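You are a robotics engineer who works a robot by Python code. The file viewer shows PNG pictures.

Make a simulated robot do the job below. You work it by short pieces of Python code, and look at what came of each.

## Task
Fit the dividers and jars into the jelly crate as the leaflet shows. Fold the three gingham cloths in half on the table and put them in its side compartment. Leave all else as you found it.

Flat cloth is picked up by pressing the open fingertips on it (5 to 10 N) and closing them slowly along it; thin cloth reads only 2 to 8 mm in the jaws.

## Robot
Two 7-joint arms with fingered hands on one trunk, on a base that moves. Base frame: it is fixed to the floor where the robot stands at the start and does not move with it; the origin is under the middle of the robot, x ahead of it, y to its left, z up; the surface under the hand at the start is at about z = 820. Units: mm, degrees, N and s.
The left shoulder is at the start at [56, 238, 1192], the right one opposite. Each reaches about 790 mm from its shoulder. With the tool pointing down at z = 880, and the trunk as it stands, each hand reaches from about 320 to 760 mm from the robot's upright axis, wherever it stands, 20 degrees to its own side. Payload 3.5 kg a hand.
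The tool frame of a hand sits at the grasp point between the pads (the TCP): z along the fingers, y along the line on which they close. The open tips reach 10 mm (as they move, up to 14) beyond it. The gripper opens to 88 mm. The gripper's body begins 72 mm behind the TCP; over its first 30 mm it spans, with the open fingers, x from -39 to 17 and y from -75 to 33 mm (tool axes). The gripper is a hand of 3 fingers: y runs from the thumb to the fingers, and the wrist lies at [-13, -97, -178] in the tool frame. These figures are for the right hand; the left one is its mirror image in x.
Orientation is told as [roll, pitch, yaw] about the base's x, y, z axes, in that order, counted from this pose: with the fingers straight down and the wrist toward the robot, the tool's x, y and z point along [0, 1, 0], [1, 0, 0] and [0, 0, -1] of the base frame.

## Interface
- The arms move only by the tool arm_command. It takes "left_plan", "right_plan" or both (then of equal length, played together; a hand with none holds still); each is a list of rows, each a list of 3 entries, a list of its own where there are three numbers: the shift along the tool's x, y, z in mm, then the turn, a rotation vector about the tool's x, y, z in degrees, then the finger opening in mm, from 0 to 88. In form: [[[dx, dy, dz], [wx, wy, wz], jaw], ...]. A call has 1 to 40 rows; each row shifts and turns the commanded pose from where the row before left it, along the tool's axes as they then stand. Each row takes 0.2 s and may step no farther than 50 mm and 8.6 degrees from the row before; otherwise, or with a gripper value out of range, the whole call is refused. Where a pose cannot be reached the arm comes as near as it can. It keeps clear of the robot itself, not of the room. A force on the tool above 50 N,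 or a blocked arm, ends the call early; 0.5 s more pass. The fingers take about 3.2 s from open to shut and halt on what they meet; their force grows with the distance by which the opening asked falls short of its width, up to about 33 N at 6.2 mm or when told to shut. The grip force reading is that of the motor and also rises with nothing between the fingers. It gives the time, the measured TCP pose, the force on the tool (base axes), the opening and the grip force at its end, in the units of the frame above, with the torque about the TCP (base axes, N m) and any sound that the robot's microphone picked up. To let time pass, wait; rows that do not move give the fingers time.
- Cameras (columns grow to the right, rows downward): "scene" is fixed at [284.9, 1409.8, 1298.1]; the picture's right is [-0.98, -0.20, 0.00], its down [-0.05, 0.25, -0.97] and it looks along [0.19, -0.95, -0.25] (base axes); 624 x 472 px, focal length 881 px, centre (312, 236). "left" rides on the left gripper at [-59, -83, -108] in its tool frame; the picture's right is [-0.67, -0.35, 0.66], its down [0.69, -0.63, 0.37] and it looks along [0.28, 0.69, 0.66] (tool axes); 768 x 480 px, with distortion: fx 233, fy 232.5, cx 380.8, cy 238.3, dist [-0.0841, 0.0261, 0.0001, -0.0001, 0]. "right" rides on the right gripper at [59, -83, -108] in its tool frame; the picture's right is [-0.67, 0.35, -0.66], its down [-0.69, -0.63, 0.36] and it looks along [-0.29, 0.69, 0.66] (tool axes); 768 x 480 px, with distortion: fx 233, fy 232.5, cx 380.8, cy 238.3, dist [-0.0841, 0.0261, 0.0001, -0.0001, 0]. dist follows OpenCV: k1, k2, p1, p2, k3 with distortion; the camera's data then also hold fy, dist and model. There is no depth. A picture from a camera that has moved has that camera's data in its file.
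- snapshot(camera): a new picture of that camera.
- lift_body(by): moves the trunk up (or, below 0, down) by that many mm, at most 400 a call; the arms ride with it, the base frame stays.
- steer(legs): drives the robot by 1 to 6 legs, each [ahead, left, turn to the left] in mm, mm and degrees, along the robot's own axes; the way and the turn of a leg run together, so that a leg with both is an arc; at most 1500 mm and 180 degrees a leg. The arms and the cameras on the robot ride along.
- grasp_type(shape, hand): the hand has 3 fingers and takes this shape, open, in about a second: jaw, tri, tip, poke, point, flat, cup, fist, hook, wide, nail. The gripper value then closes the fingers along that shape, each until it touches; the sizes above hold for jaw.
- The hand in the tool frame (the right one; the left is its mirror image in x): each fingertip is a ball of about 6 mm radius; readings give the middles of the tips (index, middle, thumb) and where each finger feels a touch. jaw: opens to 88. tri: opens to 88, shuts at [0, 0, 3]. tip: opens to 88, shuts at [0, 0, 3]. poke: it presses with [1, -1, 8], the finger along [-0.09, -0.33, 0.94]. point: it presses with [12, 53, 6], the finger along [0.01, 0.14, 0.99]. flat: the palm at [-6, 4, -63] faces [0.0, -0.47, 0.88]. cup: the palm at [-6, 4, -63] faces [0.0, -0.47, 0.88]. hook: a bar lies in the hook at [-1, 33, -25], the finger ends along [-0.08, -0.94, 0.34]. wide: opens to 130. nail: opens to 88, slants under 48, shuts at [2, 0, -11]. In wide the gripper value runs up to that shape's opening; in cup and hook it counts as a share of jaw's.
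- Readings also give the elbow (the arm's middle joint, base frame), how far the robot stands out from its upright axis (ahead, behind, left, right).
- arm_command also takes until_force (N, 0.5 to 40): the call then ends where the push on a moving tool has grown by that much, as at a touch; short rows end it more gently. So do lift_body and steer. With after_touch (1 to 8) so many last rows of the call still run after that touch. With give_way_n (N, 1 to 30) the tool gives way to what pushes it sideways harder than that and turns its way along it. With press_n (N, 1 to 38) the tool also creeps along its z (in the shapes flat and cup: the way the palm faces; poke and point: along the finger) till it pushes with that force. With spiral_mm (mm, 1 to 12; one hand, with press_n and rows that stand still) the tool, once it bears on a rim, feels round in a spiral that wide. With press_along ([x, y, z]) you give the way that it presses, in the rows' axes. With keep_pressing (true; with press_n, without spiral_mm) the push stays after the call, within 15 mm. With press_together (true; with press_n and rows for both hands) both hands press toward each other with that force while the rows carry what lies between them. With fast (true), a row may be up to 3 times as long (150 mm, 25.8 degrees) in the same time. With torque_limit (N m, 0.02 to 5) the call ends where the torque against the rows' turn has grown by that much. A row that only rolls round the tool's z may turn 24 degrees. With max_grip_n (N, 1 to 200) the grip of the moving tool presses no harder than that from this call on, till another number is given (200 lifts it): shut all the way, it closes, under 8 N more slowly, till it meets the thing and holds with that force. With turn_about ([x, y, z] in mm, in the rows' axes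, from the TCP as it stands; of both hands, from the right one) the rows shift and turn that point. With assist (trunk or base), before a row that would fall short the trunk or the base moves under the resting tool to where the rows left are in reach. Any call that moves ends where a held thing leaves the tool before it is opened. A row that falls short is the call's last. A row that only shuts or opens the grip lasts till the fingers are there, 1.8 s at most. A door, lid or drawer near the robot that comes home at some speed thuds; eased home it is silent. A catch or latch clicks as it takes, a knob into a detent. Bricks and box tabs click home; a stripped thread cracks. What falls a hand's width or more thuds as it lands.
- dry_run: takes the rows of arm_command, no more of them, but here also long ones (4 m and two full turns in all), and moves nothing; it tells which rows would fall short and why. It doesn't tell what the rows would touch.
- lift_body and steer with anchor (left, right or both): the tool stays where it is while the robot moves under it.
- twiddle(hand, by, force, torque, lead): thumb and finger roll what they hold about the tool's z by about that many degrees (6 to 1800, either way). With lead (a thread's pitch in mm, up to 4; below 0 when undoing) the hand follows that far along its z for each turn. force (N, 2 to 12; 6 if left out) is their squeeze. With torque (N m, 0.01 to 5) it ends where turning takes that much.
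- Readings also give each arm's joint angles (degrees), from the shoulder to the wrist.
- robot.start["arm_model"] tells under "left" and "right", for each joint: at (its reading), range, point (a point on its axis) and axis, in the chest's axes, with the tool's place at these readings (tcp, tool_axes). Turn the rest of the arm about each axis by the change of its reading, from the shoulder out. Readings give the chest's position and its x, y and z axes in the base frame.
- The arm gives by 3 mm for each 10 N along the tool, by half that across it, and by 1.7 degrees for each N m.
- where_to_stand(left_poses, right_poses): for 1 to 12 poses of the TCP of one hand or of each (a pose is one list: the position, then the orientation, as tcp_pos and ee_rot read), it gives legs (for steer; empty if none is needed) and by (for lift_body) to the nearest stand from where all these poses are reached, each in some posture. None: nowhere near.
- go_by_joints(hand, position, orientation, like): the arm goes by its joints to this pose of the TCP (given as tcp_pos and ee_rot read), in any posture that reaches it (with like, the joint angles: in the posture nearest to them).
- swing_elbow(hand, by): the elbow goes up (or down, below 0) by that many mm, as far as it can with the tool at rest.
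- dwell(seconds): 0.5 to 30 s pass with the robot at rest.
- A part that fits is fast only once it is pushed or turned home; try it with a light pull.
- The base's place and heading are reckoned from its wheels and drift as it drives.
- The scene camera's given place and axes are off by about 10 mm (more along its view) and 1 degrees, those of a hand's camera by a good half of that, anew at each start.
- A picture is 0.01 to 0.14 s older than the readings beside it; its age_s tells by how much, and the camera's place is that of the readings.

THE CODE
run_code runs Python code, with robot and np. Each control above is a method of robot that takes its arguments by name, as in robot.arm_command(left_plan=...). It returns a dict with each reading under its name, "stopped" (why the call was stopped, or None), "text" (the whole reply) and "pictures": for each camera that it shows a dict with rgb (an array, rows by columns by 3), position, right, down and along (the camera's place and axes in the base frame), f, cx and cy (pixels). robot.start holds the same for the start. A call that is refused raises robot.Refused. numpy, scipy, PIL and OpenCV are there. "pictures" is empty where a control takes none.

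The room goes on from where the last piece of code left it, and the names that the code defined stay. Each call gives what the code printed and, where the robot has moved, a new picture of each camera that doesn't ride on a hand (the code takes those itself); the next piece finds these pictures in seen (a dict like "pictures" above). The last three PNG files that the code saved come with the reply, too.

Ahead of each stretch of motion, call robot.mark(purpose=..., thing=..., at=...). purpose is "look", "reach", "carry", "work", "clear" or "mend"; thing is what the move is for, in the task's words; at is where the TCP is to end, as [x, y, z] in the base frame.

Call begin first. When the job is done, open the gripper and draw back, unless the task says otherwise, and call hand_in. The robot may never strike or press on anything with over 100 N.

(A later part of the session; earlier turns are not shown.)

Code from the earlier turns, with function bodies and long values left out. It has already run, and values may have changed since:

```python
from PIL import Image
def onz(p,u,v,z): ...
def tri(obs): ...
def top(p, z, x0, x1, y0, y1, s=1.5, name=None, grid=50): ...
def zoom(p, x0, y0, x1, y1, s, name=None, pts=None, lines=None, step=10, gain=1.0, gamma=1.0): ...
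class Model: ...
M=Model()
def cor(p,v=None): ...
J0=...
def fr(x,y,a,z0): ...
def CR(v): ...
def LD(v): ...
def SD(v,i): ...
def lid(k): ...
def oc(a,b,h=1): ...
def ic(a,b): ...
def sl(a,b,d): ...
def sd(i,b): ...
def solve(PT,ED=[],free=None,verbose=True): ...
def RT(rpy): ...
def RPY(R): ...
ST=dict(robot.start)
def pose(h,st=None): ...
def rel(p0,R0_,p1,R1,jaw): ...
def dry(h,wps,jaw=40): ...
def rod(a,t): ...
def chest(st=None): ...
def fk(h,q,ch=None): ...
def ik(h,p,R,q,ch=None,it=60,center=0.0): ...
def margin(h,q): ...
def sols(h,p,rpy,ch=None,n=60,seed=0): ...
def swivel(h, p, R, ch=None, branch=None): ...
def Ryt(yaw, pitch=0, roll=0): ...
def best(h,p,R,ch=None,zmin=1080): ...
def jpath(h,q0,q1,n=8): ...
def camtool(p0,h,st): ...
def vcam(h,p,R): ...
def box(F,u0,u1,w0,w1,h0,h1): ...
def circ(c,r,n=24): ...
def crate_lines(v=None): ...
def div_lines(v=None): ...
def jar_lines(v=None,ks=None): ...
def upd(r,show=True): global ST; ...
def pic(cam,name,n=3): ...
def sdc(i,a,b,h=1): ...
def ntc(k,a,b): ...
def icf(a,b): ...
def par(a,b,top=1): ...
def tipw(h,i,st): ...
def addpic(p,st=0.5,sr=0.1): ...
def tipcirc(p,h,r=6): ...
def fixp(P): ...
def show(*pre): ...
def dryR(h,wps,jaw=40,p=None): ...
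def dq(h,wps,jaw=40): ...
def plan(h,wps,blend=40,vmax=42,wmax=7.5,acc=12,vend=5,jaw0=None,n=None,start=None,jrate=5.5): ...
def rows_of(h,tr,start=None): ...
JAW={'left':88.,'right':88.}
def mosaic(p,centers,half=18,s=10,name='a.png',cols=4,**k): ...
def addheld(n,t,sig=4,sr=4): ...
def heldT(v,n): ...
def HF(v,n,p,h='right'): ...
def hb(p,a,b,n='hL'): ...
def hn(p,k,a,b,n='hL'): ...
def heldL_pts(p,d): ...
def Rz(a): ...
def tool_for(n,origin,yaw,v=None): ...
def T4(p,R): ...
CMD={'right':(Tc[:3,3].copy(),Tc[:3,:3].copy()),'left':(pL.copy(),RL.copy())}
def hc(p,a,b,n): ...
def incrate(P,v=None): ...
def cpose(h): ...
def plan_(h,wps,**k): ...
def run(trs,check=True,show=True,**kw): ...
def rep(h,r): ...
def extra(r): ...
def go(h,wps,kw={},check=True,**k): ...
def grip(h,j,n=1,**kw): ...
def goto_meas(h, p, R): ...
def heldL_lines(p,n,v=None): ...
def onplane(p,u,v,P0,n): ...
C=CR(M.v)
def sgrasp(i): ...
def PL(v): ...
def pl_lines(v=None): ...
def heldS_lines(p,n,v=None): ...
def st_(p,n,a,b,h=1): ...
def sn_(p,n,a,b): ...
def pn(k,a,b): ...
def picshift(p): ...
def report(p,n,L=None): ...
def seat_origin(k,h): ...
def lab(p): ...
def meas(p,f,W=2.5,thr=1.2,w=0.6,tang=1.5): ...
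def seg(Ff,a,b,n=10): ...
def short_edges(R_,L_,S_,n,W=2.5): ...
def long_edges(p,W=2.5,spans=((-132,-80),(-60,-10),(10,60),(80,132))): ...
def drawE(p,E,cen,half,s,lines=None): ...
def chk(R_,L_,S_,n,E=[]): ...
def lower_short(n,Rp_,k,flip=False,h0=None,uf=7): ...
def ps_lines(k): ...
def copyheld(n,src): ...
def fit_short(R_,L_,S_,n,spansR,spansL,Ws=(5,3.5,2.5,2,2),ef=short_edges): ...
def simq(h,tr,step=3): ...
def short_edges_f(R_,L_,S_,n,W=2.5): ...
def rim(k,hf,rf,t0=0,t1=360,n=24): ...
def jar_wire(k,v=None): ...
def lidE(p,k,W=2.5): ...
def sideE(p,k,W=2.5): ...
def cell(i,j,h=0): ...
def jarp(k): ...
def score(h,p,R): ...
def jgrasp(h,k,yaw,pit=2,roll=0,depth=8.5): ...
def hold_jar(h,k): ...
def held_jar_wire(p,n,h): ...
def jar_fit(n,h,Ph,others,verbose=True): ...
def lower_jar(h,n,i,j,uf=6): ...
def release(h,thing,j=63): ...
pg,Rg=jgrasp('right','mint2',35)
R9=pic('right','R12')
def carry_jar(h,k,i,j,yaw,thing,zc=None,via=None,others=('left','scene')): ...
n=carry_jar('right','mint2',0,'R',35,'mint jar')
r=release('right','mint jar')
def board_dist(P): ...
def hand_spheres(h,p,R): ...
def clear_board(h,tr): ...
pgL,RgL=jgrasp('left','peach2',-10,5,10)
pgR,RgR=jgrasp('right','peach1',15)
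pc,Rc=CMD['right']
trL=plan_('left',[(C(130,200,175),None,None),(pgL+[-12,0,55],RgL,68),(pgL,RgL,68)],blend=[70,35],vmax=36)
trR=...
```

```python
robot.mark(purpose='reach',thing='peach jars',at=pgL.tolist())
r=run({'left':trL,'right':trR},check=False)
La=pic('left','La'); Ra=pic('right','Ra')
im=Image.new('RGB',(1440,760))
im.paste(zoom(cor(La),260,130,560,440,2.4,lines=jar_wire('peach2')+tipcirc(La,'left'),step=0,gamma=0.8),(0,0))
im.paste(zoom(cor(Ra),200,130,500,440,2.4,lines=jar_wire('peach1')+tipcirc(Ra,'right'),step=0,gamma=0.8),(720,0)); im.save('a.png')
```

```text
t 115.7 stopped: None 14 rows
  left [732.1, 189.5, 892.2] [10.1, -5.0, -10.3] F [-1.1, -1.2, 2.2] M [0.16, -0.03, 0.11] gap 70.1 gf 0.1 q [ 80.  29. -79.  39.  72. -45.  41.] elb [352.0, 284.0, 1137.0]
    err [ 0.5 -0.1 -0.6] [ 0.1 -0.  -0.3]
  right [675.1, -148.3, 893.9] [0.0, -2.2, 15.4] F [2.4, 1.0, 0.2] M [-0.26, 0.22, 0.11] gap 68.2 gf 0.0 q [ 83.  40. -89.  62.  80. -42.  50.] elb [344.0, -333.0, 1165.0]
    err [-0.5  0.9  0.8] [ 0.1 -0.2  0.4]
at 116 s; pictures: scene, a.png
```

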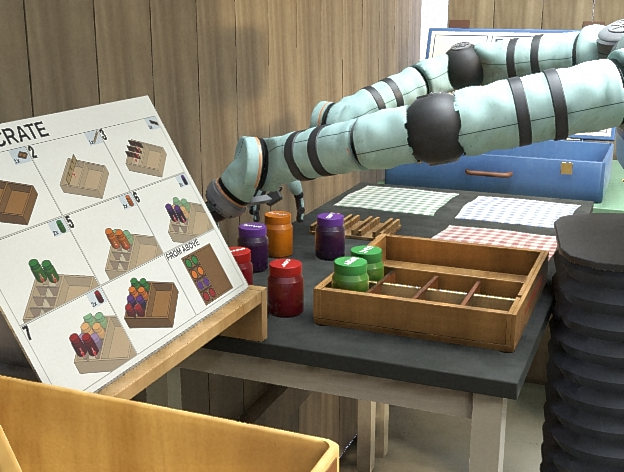

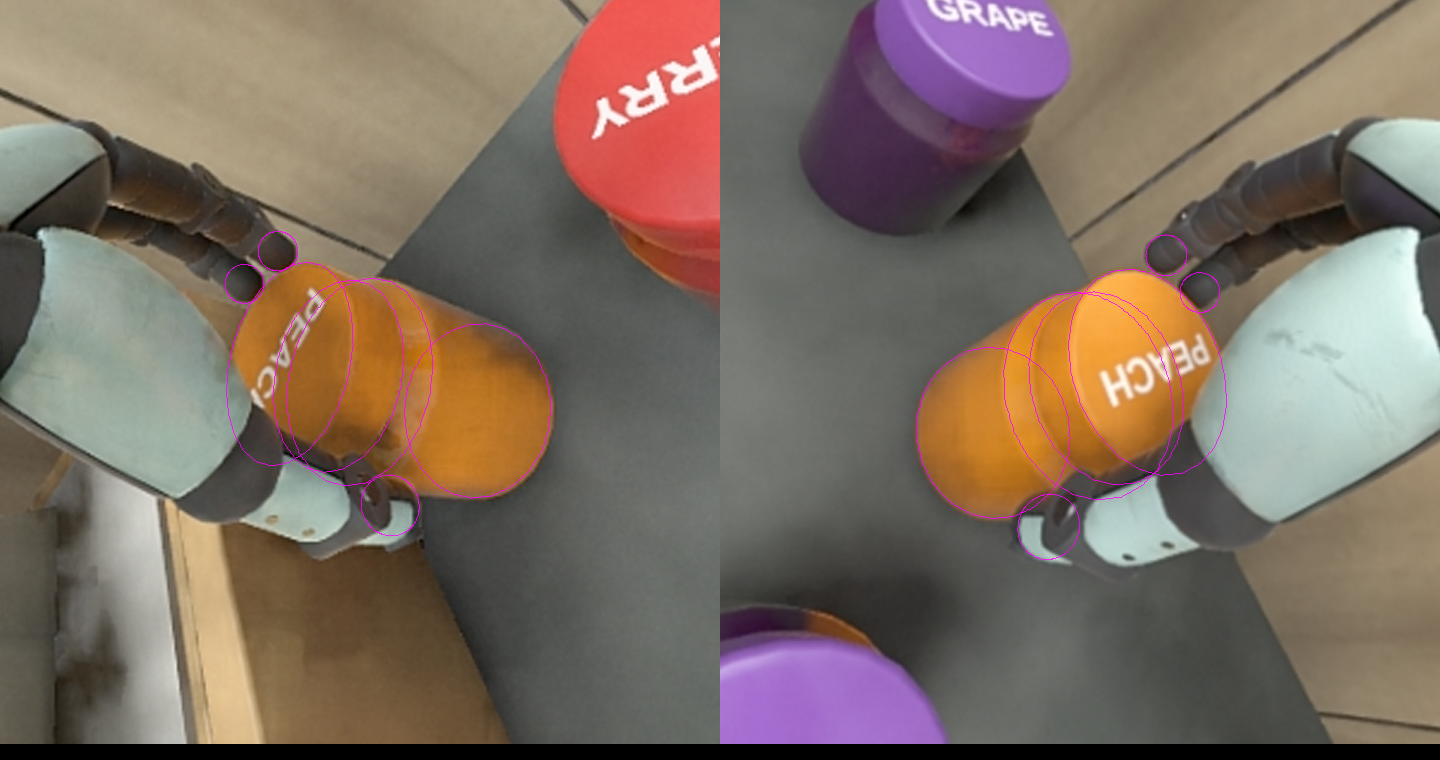

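```python
r=upd(robot.arm_command(left_plan=[[[0,0,0],[0,0,0],0]]*2,right_plan=[[[0,0,0],[0,0,0],0]]*2,max_grip_n=16),False); JAW.update(left=0,right=0)
rep('left',r); rep('right',r); extra(r); print(r['left_fingertips'])
nL=hold_jar('left','peach2'); pc,Rc=CMD['left']
ph,Rh=tool_for(nL,cell(1,'L',63),-92); zc=1000
trL=plan_('left',[(pc+[0,0,20],Rc,0),([pc[0]-10,pc[1]-3,zc],Rc,0),([640,180,zc],Rz(-8)@Rc,0),([ph[0],ph[1],zc],Rh,0),(ph,Rh,0)],blend=[0,30,30,14],acc=10,vmax=38)
print(len(trL),clear_board('left',trL)); simq('left',trL)
t,B=heldT(M.v,nL); print([incrate(p+R@t).round() for p,R,j in trL])
print(dq('left',[(p,R) for p,R,j in trL]+[(ph-[0,0,54],Rh)]))
```

```text
left [731.6, 189.8, 892.3] [10.0, -5.0, -10.2] F [-1.2, -0.9, 2.7] M [0.09, 0.02, 0.11] gap 41.2 gf 15.8 q [ 80.  30. -79.  40.  72. -46.  42.] elb [352.0, 285.0, 1137.0]
  right [675.6, -148.7, 894.0] [0.0, -2.1, 15.4] F [0.5, 0.9, 0.1] M [-0.31, 0.18, 0.05] gap 39.9 gf 15.9 q [ 83.  40. -88.  62.  81. -42.  49.] elb [344.0, -333.0, 1165.0]
  > left_touch: [[-4.5, 22.9, 3.6], [8.1, 22.6, 2.7], [0.2, -25.8, 3.4]]
  > right_touch: [[4.2, 21.4, 2.5], [-9.6, 23.6, 3.1], [0.3, -24.9, 3.1]]
[[-4.4, 26.5, 2.9], [9.6, 26.0, 3.1], [-0.6, -29.0, 2.5]]
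19 [29, 32, 35, 43, 54, 73, 85, 99, 112, 125, 139, 152, 166, 180, 194, 208, 208, 202, 200]
0 [732. 190. 905.] [ 81.  30. -79.  40.  73. -47.  41.] 0 elbow [ 355.  286. 1141.] wrist [ 618.  191. 1073.]
3 [716. 186. 992.] [ 87.  40. -78.  57.  77. -60.  50.] 0 elbow [ 352.  325. 1191.] wrist [ 602.  188. 1160.]
6 [ 621.  179. 1000.] [ 84.  58. -78.  92.  75. -59.  54.] 0 elbow [ 310.  410. 1208.] wrist [ 511.  209. 1168.]
9 [ 555.  177. 1000.] [ 80.  69. -76. 105.  84. -47.  28.] 0 elbow [ 272.  454. 1216.] wrist [ 464.  245. 1168.]
12 [ 489.  175. 1000.] [ 77.  77. -74. 114. 104. -42.  -7.] 0 elbow [ 240.  481. 1221.] wrist [ 429.  271. 1168.]
15 [424. 173. 999.] [ 71.  81. -69. 119. 126. -49. -37.] 0 elbow [ 216.  497. 1218.] wrist [ 404.  284. 1168.]
18 [414. 172. 955.] [ 66.  79. -71. 119. 123. -45. -43.] 0 elbow [ 219.  496. 1195.] wrist [ 400.  285. 1123.]
[array([343., 199.,  13.]), array([342., 198.,  34.]), array([338., 197.,  65.]), array([328., 193.,  99.]), array([295., 184., 108.]), array([260., 175., 108.]), array([236., 169., 108.]), array([215., 164., 108.]), array([194., 160., 108.]), array([172., 155., 108.]), array([151., 150., 108.]), array([129., 145., 108.]), array([108., 140., 108.]), array([ 87., 135., 108.]), array([ 65., 131., 108.]), array([ 44., 126., 107.]), array([ 35., 124.,  91.]), array([ 35., 124.,  72.]), array([ 35., 124.,  63.])]
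every row is in reach
at 118 s; pictures: scene
```

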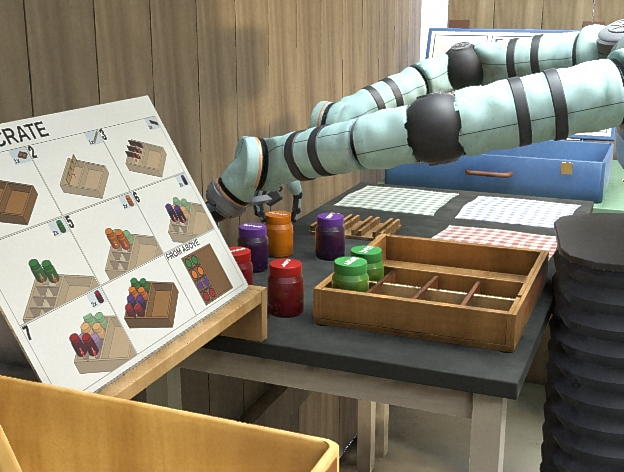

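```python
robot.mark(purpose='carry',thing='peach jar',at=(ph-[0,0,52]).tolist())
r=run({'left':trL}); print(r['left_fingertips'])
Ph=pic('left','Pj'); Sj=pic('scene','Sj'); jar_fit(nL,'left',Ph,[Sj]); print(incrate(cell(1,'L')))
def grid_lines(): return pl_lines()[:2]+sum([ps_lines(k)[1:2] for k in(-1,0,1)],[])+crate_lines()
zoom(cor(Ph),250,100,700,480,3,'b.png',lines=grid_lines(),step=0,gamma=0.8)
```

```text
t 123.3 stopped: None 19 rows
  left [414.0, 172.0, 954.6] [9.8, -4.7, -92.0] F [-1.0, 1.0, -0.9] M [-0.16, -0.08, 0.24] gap 40.9 gf 16.4 q [ 66.  79. -72. 119. 123. -45. -43.] elb [216.0, 495.0, 1199.0]
    err [-0.4 -0.3 -0.7] [ 0.3  0.2 -0. ]
  > left_touch: [[-3.8, 22.2, 3.3], [7.7, 23.1, 2.7], [0.2, -26.1, 3.1]]
  > right_touch: [[5.2, 22.3, 2.6], [-8.7, 22.7, 2.6], [0.3, -25.5, 3.5]]
[[-4.4, 26.5, 2.9], [9.6, 26.0, 3.1], [-0.6, -29.0, 2.5]]
hpeach2 bottom [ 34.5 125.   62.6] top [ 34.1 125.8 140.5] t [-10.7  -7.2  69.7] [-9.6, 4.1]
[ 35.5 123.9   0. ]
at 123 s; pictures: scene, a.png, b.png
```

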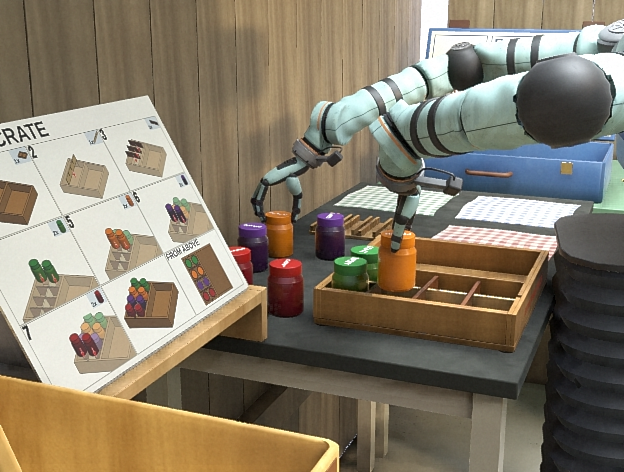

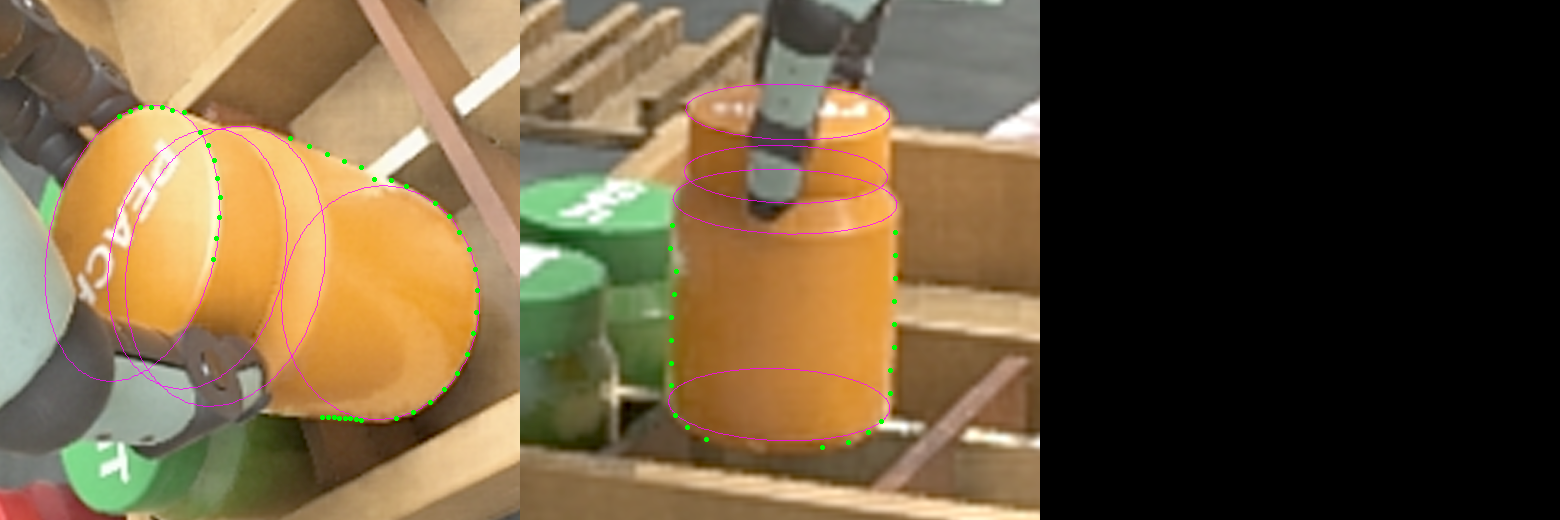

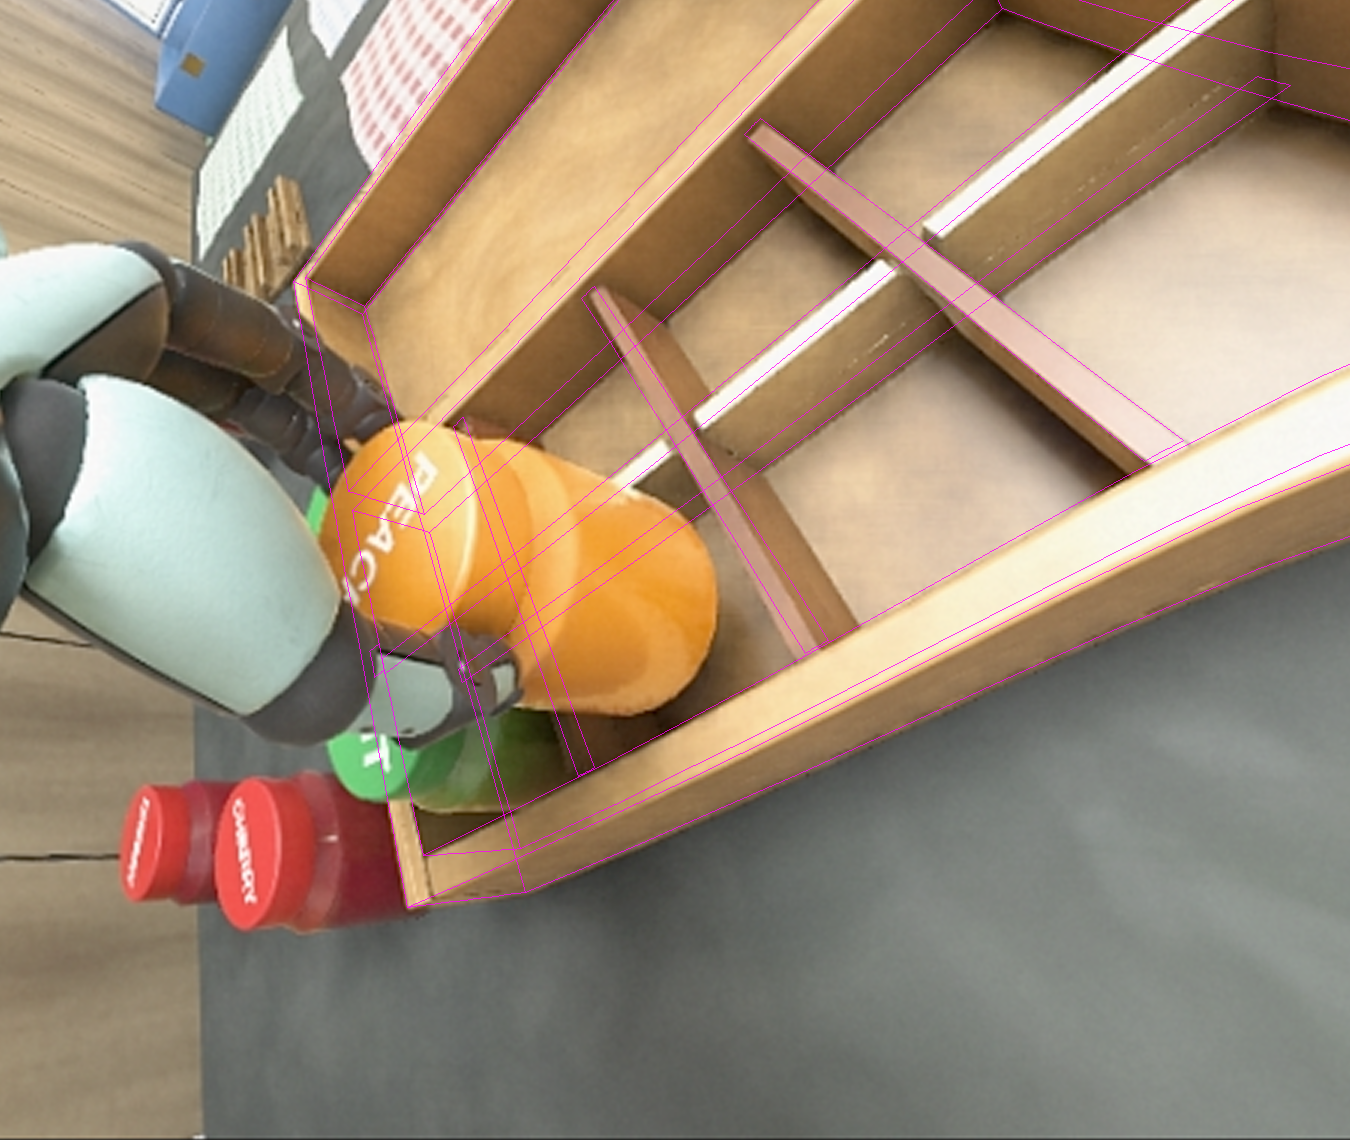

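```python
r=lower_jar('left',nL,1,'L')
r=release('left','peach jar')
pc,Rc=CMD['left']; pk=np.array([415,325,1025.])
trL=plan_('left',[(pc+[0,0,20],Rc,63),(pc+[0,10,70],Rc,63),(pk,Rc,63)],blend=[0,30])
nR=hold_jar('right','peach1'); pc,Rc=CMD['right']; ph,Rh=tool_for(nR,cell(1,'R',63),35); zc=997
trR=plan_('right',[(pc+[0,0,20],Rc,0),([pc[0],pc[1],zc],Rc,0),([ph[0],ph[1],zc],Rh,0),(ph,Rh,0)],blend=[0,30,14],acc=10,vmax=38)
t,B=heldT(M.v,nR); print(len(trL),len(trR),[incrate(p+R@t).round() for p,R,j in trR])
trL=trL+[trL[-1]]*(len(trR)-len(trL))
def hh(trL,trR): return min(np.linalg.norm(a-b)-r1-r2 for (p,R,_),(p2,R2,_) in zip(trL,trR) for a,r1 in hand_spheres('left',p,R) for b,r2 in hand_spheres('right',p2,R2))
print(hh(trL,trR), {k:incrate(jarp(k)).round() for k in J0})
```

```text
t 126.8 stopped: stopped in row 14 (left hand): the force on the tool changed by as much as was asked; the commanded pose now lies on the row's line, as far along as the tool got 14 rows
  left [415.1, 171.2, 904.5] [9.7, -4.3, -92.1] F [-0.6, 1.6, 1.7] M [-0.05, 0.02, 0.29] gap 40.7 gf 15.9 q [ 61.  74. -73. 116. 117. -42. -46.] elb [223.0, 489.0, 1170.0]
    err [-0.3  0.9  2.3] [ 0.1  0.1 -0.1]
  > left_touch: [[-3.9, 23.2, 2.9], [8.1, 22.9, 3.0], [-0.1, -26.4, 3.0]]
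  > right_touch: [[5.8, 22.2, 2.9], [-8.5, 23.2, 2.9], [0.9, -24.8, 3.3]]
  > stopped in row 14 (left hand): the force on the tool changed by as much as was asked; the commanded pose now lies on the row's line, as far along as the tool got
bottom [ 35.5 124.9  12.5]
t 128.0 None
  left [415.3, 171.3, 904.0] [9.6, -4.3, -92.0] F [-0.4, 0.4, 2.6] M [0.0, -0.06, 0.26] gap 63.8 gf 0.1 q [ 61.  74. -73. 115. 117. -42. -46.] elb [223.0, 489.0, 1169.0]
  > right_touch: [[5.5, 22.2, 2.9], [-8.6, 22.9, 3.3], [0.1, -24.9, 2.7]]
8 16 [array([ 349., -149.,   12.]), array([ 349., -149.,   35.]), array([ 349., -149.,   67.]), array([ 338., -142.,  100.]), array([ 307., -122.,  103.]), array([ 276., -102.,  103.]), array([244., -81., 103.]), array([213., -61., 103.]), array([181., -41., 103.]), array([150., -20., 103.]), array([118.,  -0., 103.]), array([ 87.,  20., 103.]), array([ 56.,  40., 103.]), array([36., 53., 92.]), array([35., 53., 73.]), array([35., 53., 63.])]
126.80208255899208 {'mint1': array([241., -65.,  72.]), 'mint2': array([ 168., -486.,   72.]), 'peach1': array([ 349., -148.,   72.]), 'peach2': array([343., 199.,  72.]), 'grape1': array([354., -49.,  72.]), 'grape2': array([ 251., -171.,   72.]), 'cherry1': array([311., 102.,  72.]), 'cherry2': array([210., 134.,  72.])}
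at 128 s; pictures: scene
```

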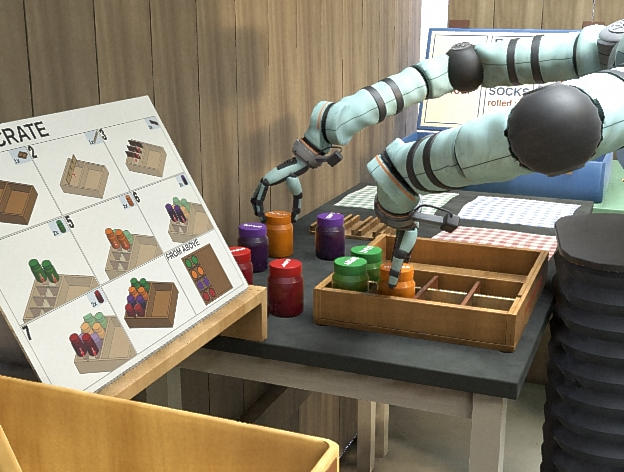

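```python
robot.mark(purpose='carry',thing='peach jar',at=(ph-[0,0,52]).tolist())
r=run({'left':trL,'right':trR})
Ph=pic('right','Pj'); Lj=pic('left','Lj'); Sj=pic('scene','Sj'); jar_fit(nR,'right',Ph,[Lj,Sj]); print(incrate(cell(1,'R')))
zoom(cor(Lj),330,30,730,330,3,'b.png',step=0,gamma=0.8)
```

```text
t 132.1 stopped: None 16 rows
  left [414.7, 325.6, 1024.7] [9.6, -4.3, -92.1] F [0.3, 0.5, 0.8] M [-0.04, 0.0, 0.08] gap 64.0 gf 0.0 q [ 60.  98. -61. 108. 158. -69. -67.] elb [131.0, 525.0, 1251.0]
    err [-0.3  0.6 -0.3] [ 0.   0.1 -0. ]
  right [399.2, 104.0, 956.9] [0.1, -2.2, 35.5] F [0.8, 0.0, -1.9] M [-0.06, 0.18, 0.11] gap 39.7 gf 15.7 q [ 98.  26. -91. 112.  67. -75. 107.] elb [363.0, -238.0, 1223.0]
    err [-2.5 -1.3  0. ] [0.1 0.1 0.5]
  > right_touch: [[5.5, 21.7, 4.2], [-9.0, 23.1, 3.3], [-0.1, -25.2, 2.8]]
hpeach1 bottom [31.9 51.9 62.9] top [ 32.7  51.5 140.9] t [-2.2 -3.6 72.7] [0.5, 2.4]
[35.5 53.3  0. ]
at 132 s; pictures: scene, a.png, b.png
```

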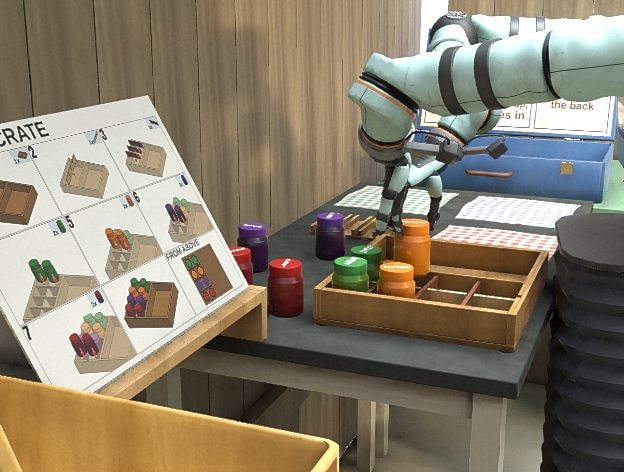

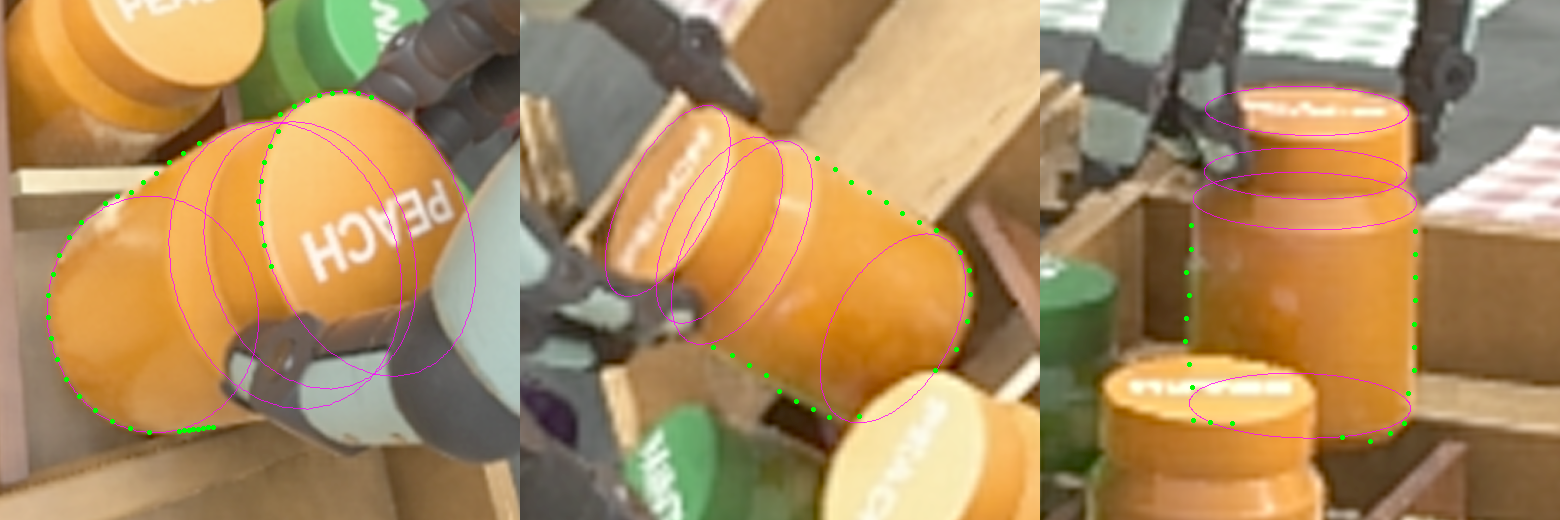

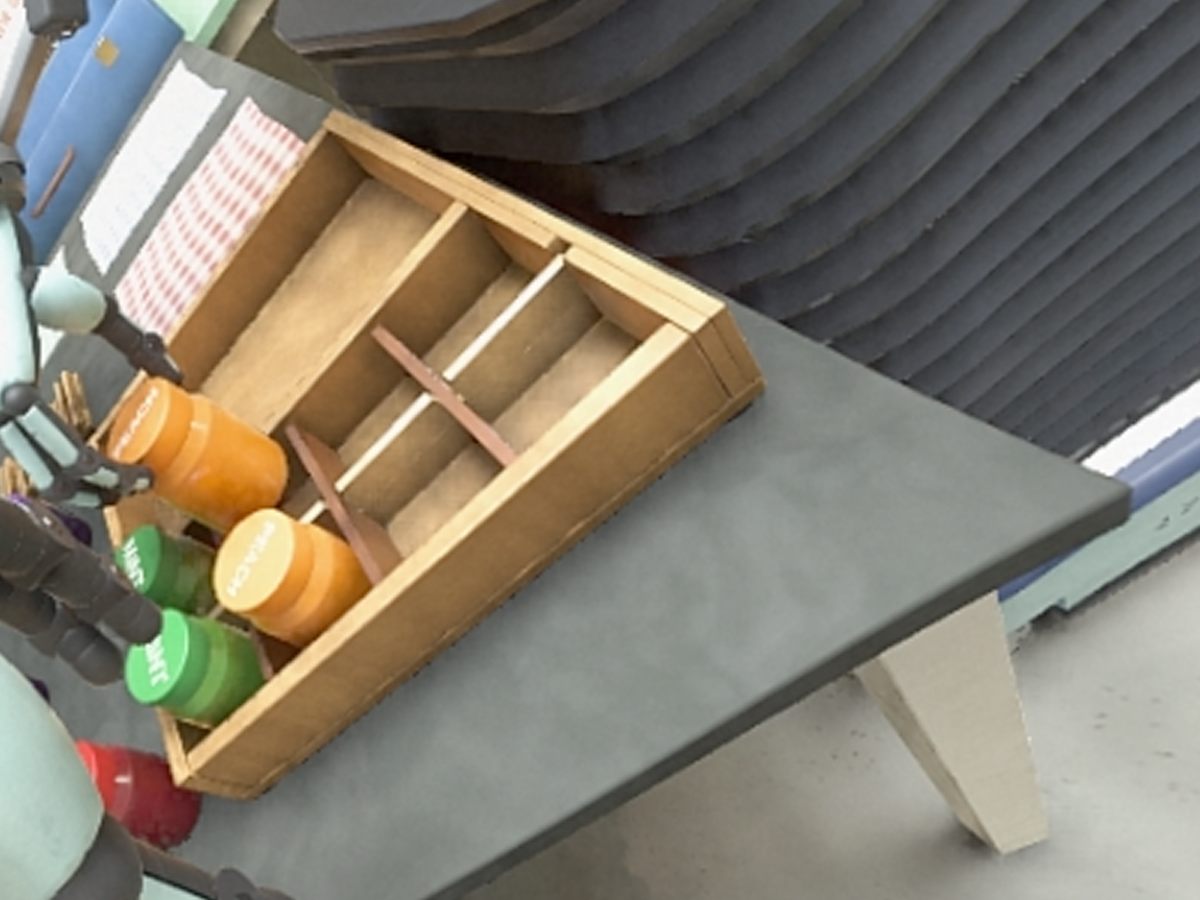

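```python
def goto_meas(h,p,R,k=0.6):
    pm,Rm=pose(h); pc,Rc=CMD[h]; return p+k*(pc-pm), R@Rm.T@Rc
r=lower_jar('right',nR,1,'R')
r=release('right','peach jar',61)
def reach_jar(h,k,yaw,pit,roll,thing,up=55):
    pg,Rg=jgrasp(h,k,yaw,pit,roll); pc,Rc=CMD[h]; d=(pg-pc)[:2]; d=np.r_[d/np.linalg.norm(d),0]
    robot.mark(purpose='reach',thing=thing,at=pg.tolist())
    r=go(h,[(pc+[0,0,22],Rc,JAW[h]),(pc+[0,0,up]+6*d,Rc,JAW[h]),(pg+[0,0,65]-8*d,Rg,68),(pg,Rg,68)],blend=[0,30,35])
    P=pic(h,'Pa'); x0=200 if h=='right' else 260
    zoom(cor(P),x0,130,x0+300,440,2,'b.png',lines=jar_wire(k)+tipcirc(P,h),step=0,gamma=0.8)
reach_jar('right','grape1',2,4,10,'grape jar')
```

```text
t 135.9 stopped: stopped in row 14 (right hand): the force on the tool changed by as much as was asked; the commanded pose now lies on the row's line, as far along as the tool got 14 rows
  right [402.2, 104.6, 906.0] [-0.8, -2.6, 35.5] F [0.2, 1.3, -0.5] M [-0.19, 0.02, 0.03] gap 39.7 gf 15.6 q [ 92.  23. -94. 108.  59. -74. 108.] elb [362.0, -232.0, 1182.0]
    err [-1.7 -1.4  2.6] [-0.1 -0.2  0.5]
  > right_touch: [[4.9, 23.7, 3.8], [-8.3, 23.1, 2.8], [-0.3, -26.0, 2.7]]
  > stopped in row 14 (right hand): the force on the tool changed by as much as was asked; the commanded pose now lies on the row's line, as far along as the tool got
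bottom [35.9 52.6 12.1]
t 137.2 None
  right [401.5, 104.2, 905.4] [-0.8, -2.7, 35.5] F [-0.3, 1.3, 0.2] M [-0.2, -0.1, 0.01] gap 62.4 gf 0.0 q [ 92.  23. -94. 108.  59. -74. 108.] elb [362.0, -232.0, 1182.0]
t 140.9 stopped: None 13 rows
  right [697.9, -54.2, 892.9] [10.0, -4.0, 2.1] F [2.0, -0.3, 2.6] M [-0.14, 0.54, 0.4] gap 68.7 gf 0.1 q [ 84.  24. -87.  47.  76. -42.  69.] elb [357.0, -253.0, 1146.0]
    err [-0.2 -0.5 -0.4] [0.  0.  0.1]
at 141 s; pictures: scene, b.png
```

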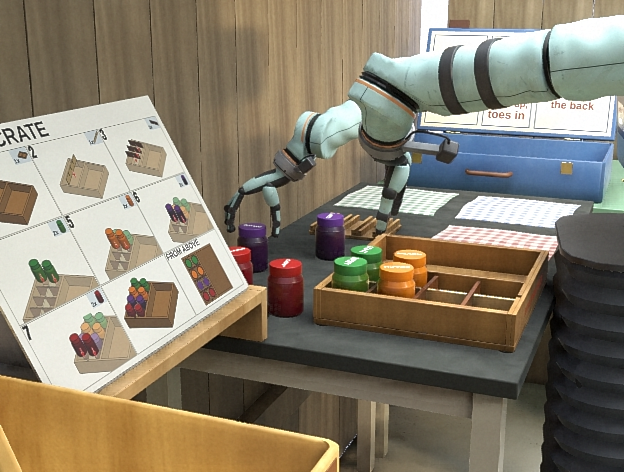

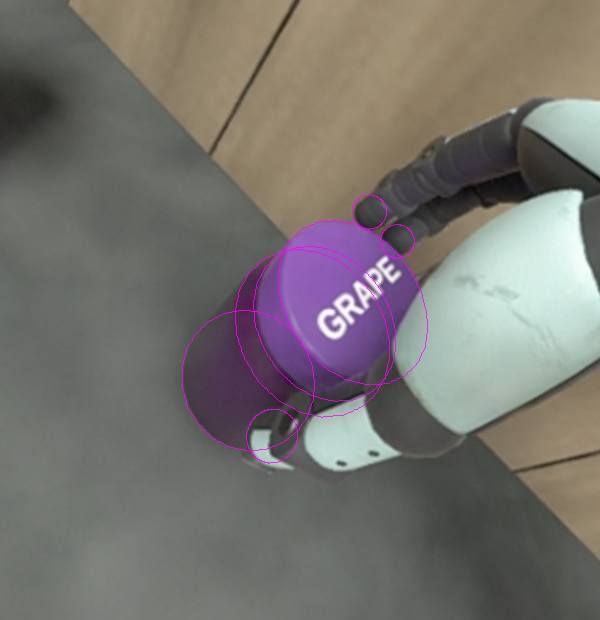

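```python
r=grip('right',0,2,max_grip_n=16)
n=carry_jar('right','grape1',2,'L',45,'grape jar',zc=997,via=[C(-10,75,0)[:2]])
```

```text
t 143.0 None
  right [697.8, -53.9, 892.5] [10.0, -3.9, 2.2] F [2.3, -0.4, 2.6] M [-0.12, 0.52, 0.41] gap 42.0 gf 16.2 q [ 84.  24. -87.  47.  77. -42.  68.] elb [357.0, -252.1, 1146.0]
  > right_touch: [[4.4, 23.7, 3.0], [-9.3, 23.6, 2.5], [0.0, -24.5, 4.0]]
t 147.7 stopped: None 18 rows
  right [346.1, 184.7, 955.1] [10.2, -3.8, 44.8] F [-0.2, 0.4, -0.6] M [-0.3, -0.03, 0.27] gap 40.7 gf 15.9 q [ 94.  17. -87. 106.  62. -65. 102.] elb [360.0, -197.0, 1190.0]
    err [-0.2 -0.  -0.4] [ 0.1  0.2 -0.2]
  > right_touch: [[4.2, 23.0, 3.7], [-9.2, 24.4, 3.0], [-0.7, -24.4, 2.9]]
[[5.1, 27.2, 2.4], [-9.9, 28.1, 3.6], [-0.5, -27.5, 1.7]]
hgrape1 bottom [-34.4 124.5  63.1] top [-33.8 123.4 141.1] t [-13.2  -3.5  69.6] [-9.4, 3.4]
cell [-34.5 123.9   0. ]
at 148 s; pictures: scene, a.png
```

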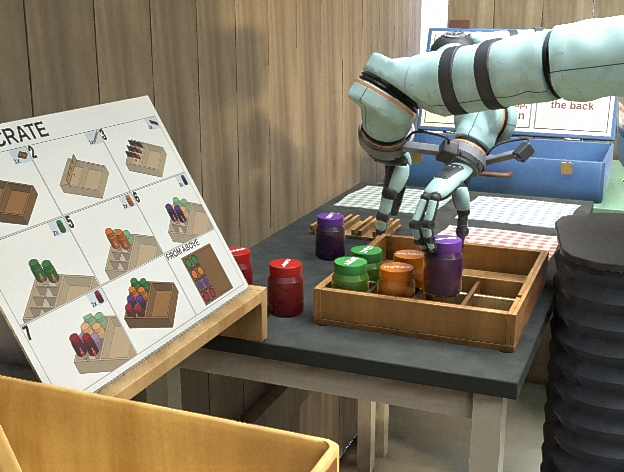

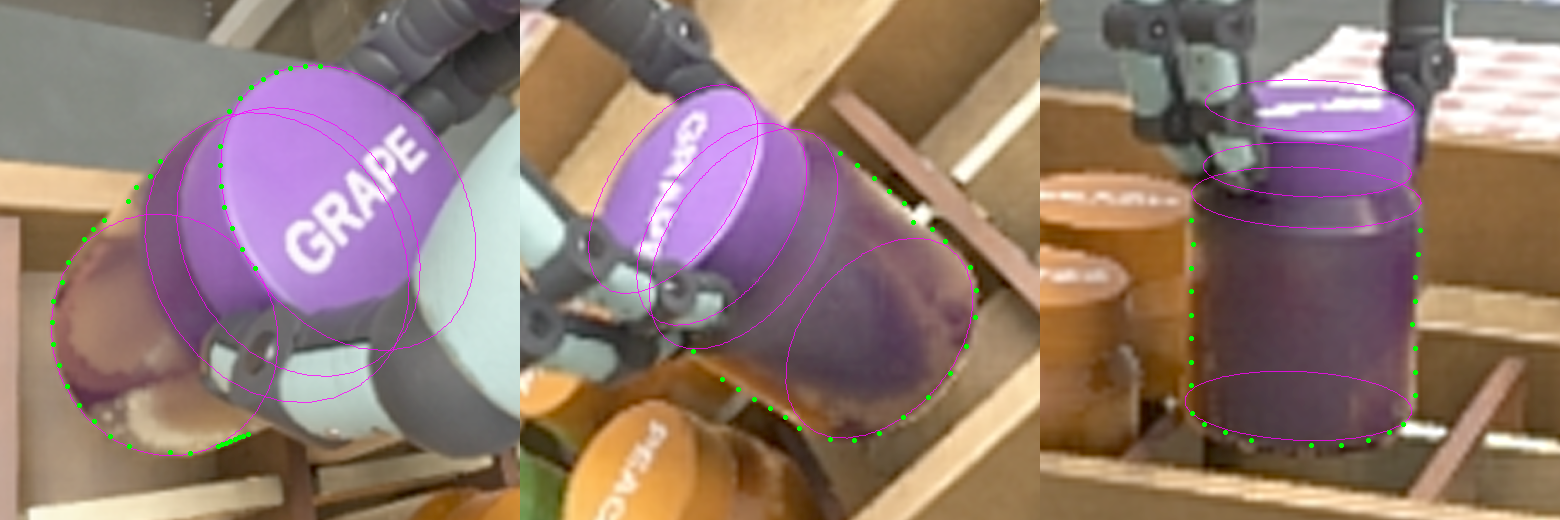

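```python
r=lower_jar('right',n,2,'L')
r=release('right','grape jar',61)
reach_jar('right','grape2',38,2,0,'grape jar')
```

```text
t 150.7 stopped: None 14 rows
  right [345.4, 184.6, 904.2] [9.2, -3.6, 44.8] F [0.2, 0.3, 5.1] M [-0.24, -0.03, 0.27] gap 40.7 gf 15.8 q [ 89.  14. -91. 103.  55. -63. 102.] elb [356.0, -191.0, 1156.0]
    err [-0.3 -0.6  2.5] [ 0.1 -0.1 -0.2]
  > right_touch: [[3.4, 24.0, 2.9], [-8.8, 24.3, 2.9], [-0.7, -24.1, 3.1]]
bottom [-34.2 123.3  12.2]
t 152.8 None
  right [345.5, 184.4, 904.6] [9.2, -3.6, 44.8] F [-0.4, 0.9, 2.0] M [-0.33, -0.11, 0.25] gap 62.2 gf 0.1 q [ 89.  14. -91. 103.  55. -63. 102.] elb [356.0, -191.0, 1156.0]
t 156.8 stopped: None 15 rows
  right [574.2, -155.7, 893.2] [0.3, -1.9, 38.0] F [1.4, 0.0, 1.8] M [-0.29, 0.31, 0.23] gap 68.9 gf 0.0 q [ 84.  56. -97.  90.  83. -29.  31.] elb [310.0, -405.0, 1200.0]
    err [-0.4 -0.3  0.1] [0.2 0.3 0. ]
at 157 s; pictures: scene, b.png
```

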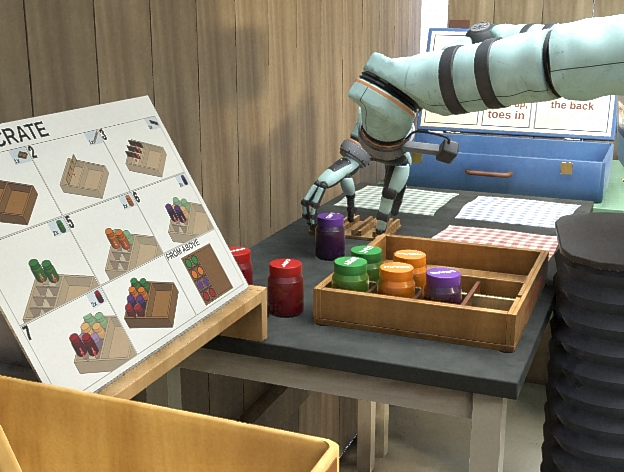

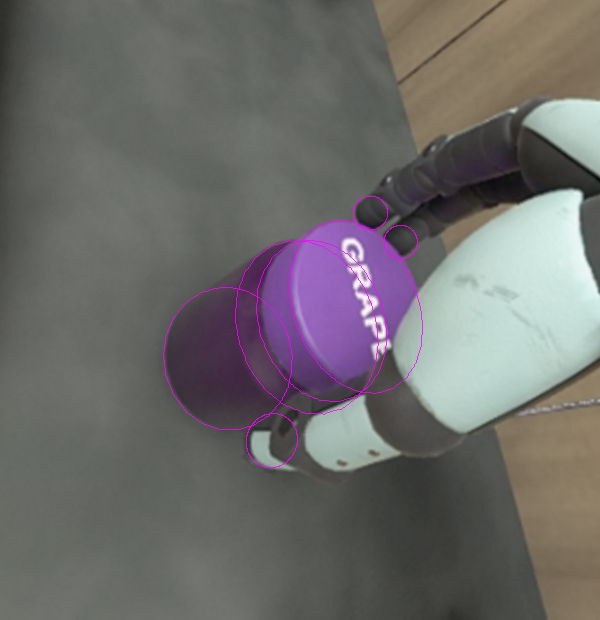

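```python
r=grip('right',0,2,max_grip_n=16)
n=carry_jar('right','grape2',2,'R',38,'grape jar',zc=996)
```

```text
t 158.6 None
  right [574.7, -155.3, 892.8] [0.3, -2.0, 38.0] F [3.0, 0.4, 2.5] M [-0.27, 0.33, 0.2] gap 41.4 gf 16.1 q [ 84.  56. -97.  89.  83. -29.  31.] elb [311.0, -404.0, 1199.0]
  > right_touch: [[4.2, 24.4, 3.8], [-7.8, 24.2, 2.6], [0.4, -25.2, 3.2]]
t 162.9 stopped: None 16 rows
  right [333.1, 116.5, 955.4] [0.5, -2.0, 37.9] F [2.3, -0.1, -2.2] M [-0.01, 0.46, 0.11] gap 39.9 gf 16.0 q [104.  21. -95. 120.  67. -78. 121.] elb [359.0, -204.0, 1245.0]
    err [-0.7  0.2 -0.4] [ 0.2  0.1 -0.1]
  > right_touch: [[3.5, 22.9, 3.5], [-9.0, 21.9, 3.7], [-0.7, -25.0, 2.9]]
[[4.6, 25.9, 3.7], [-10.1, 27.3, 3.7], [0.2, -29.1, 1.9]]
hgrape2 bottom [-35.1  53.1  63. ] top [-35.2  53.  141. ] t [-2.4 -2.7 71.2] [-0.5, 1.9]
cell [-34.5  53.3   0. ]
at 163 s; pictures: scene, a.png
```

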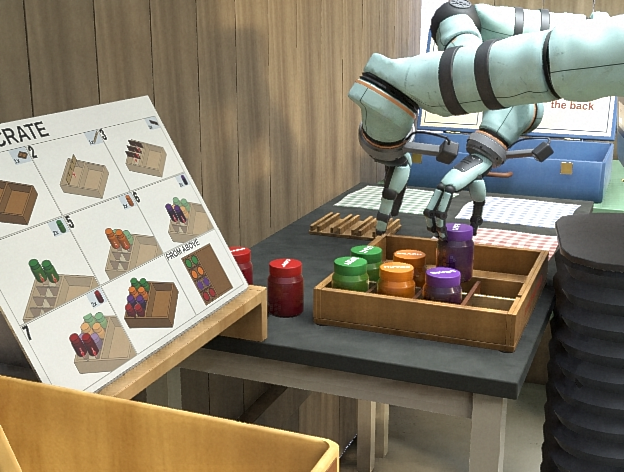

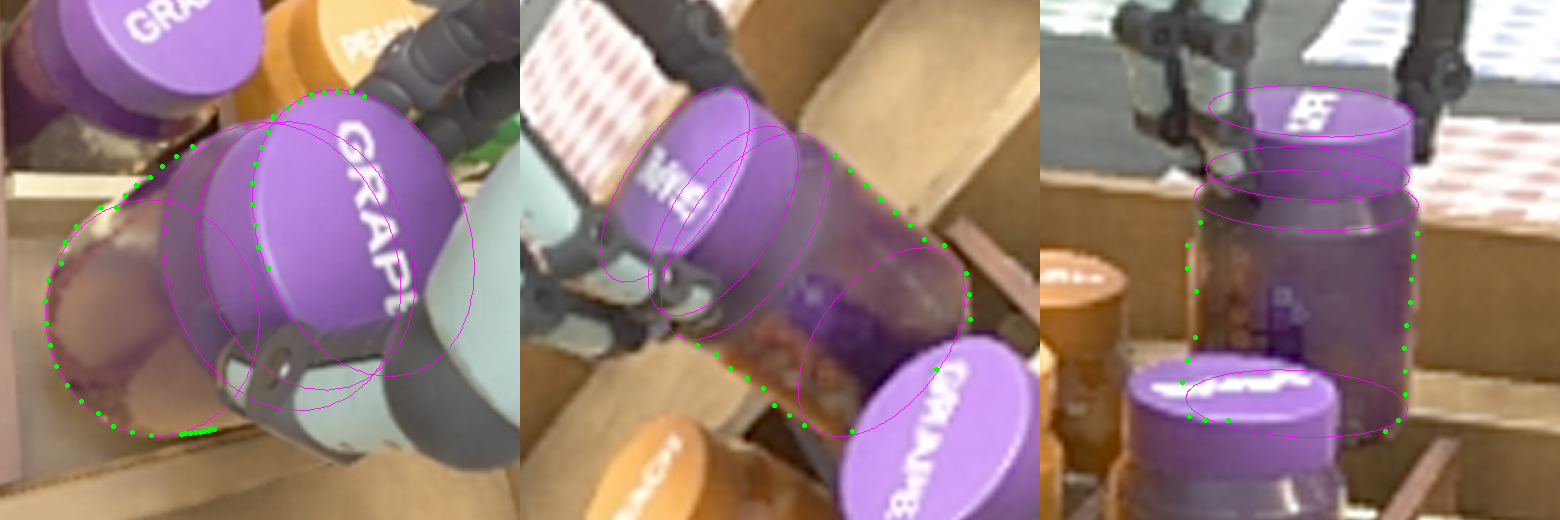

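```python
r=lower_jar('right',n,2,'R')
r=release('right','grape jar',61)
def test_jar(h,k,yaw,pit,roll,i,j,yaw2):
    pg,Rg=jgrasp(h,k,yaw,pit,roll); pc,Rc=CMD[h]; R2=Rz(yaw2-yaw)@Rg; c=cell(i,j,83)
    return dq(h,[(pc+[0,0,55 if pc[2]<950 else 0],Rc),(pg+[0,0,65],Rg),(pg,Rg),(pg+[0,0,105],Rg),(c+[0,0,93],R2),(c-[0,0,3],R2),(c+[0,0,90],R2)])
for a in [(35,2,0,3,'R',40),(35,2,5,3,'R',50),(35,2,0,3,'R',60)]: print('R',a,test_jar('right','cherry2',*a))
for a in [(-20,2,0,3,'L',-110),(-20,2,0,3,'L',-130),(-10,2,-10,3,'L',-120),(-20,2,0,3,'L',-90),(-20,2,0,3,'R',-130)]: print('L',a,test_jar('left','cherry1',*a))
```

```text
t 166.6 stopped: stopped in row 14 (right hand): the force on the tool changed by as much as was asked; the commanded pose now lies on the row's line, as far along as the tool got 14 rows
  right [333.4, 116.0, 904.9] [0.5, -2.0, 37.9] F [0.8, 1.5, 0.6] M [-0.22, -0.01, 0.09] gap 39.9 gf 15.5 q [ 98.  18. -99. 116.  58. -78. 122.] elb [361.0, -199.0, 1205.0]
    err [-0.9 -0.5  2.7] [ 0.2  0.  -0.1]
  > right_touch: [[3.3, 23.1, 4.2], [-9.2, 22.9, 2.9], [-0.2, -26.2, 2.9]]
  > stopped in row 14 (right hand): the force on the tool changed by as much as was asked; the commanded pose now lies on the row's line, as far along as the tool got
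bottom [-34.7  52.7  12.5]
t 167.8 None
  right [333.5, 115.8, 905.0] [0.5, -2.0, 37.9] F [0.8, 1.1, 0.8] M [-0.24, -0.02, 0.09] gap 61.7 gf 0.0 q [ 98.  18. -99. 116.  58. -78. 122.] elb [361.0, -199.0, 1205.0]
R (35, 2, 0, 3, 'R', 40) every row is in reach
R (35, 2, 5, 3, 'R', 50) every row is in reach
R (35, 2, 0, 3, 'R', 60) every row is in reach
L (-20, 2, 0, 3, 'L', -110) every row is in reach
L (-20, 2, 0, 3, 'L', -130) every row is in reach
L (-10, 2, -10, 3, 'L', -120) every row is in reach
L (-20, 2, 0, 3, 'L', -90) every row is in reach
L (-20, 2, 0, 3, 'R', -130) left hand would fall short: row 5, 6 (row 5: the arm would meet the other arm; short by 52.0 mm and 13.0 degrees; another posture of the arm reaches t
at 168 s; pictures: scene
```

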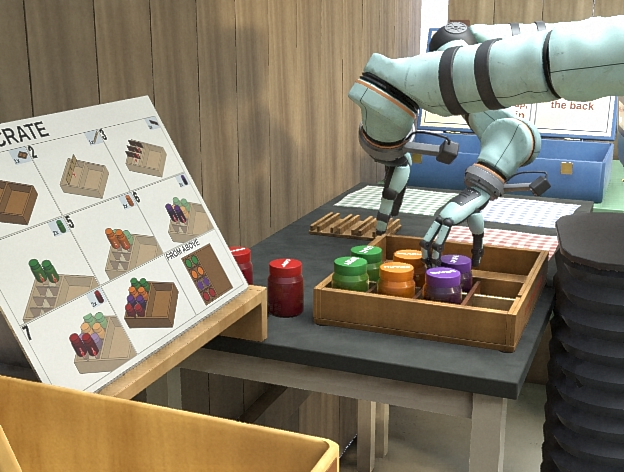

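```python
reach_jar('right','cherry2',37,2,4,'cherry jar')
```

```text
t 170.9 stopped: None 11 rows
  right [588.5, 152.3, 892.1] [3.8, -1.8, 37.2] F [0.7, -0.6, 0.5] M [-0.07, 0.22, 0.25] gap 67.8 gf 0.1 q [ 89.   4. -88.  44.  88. -42.  41.] elb [343.0, -145.0, 1148.0]
    err [ 0.2  0.5 -1.1] [-0.3  0.   0.2]
at 171 s; pictures: scene, b.png
```

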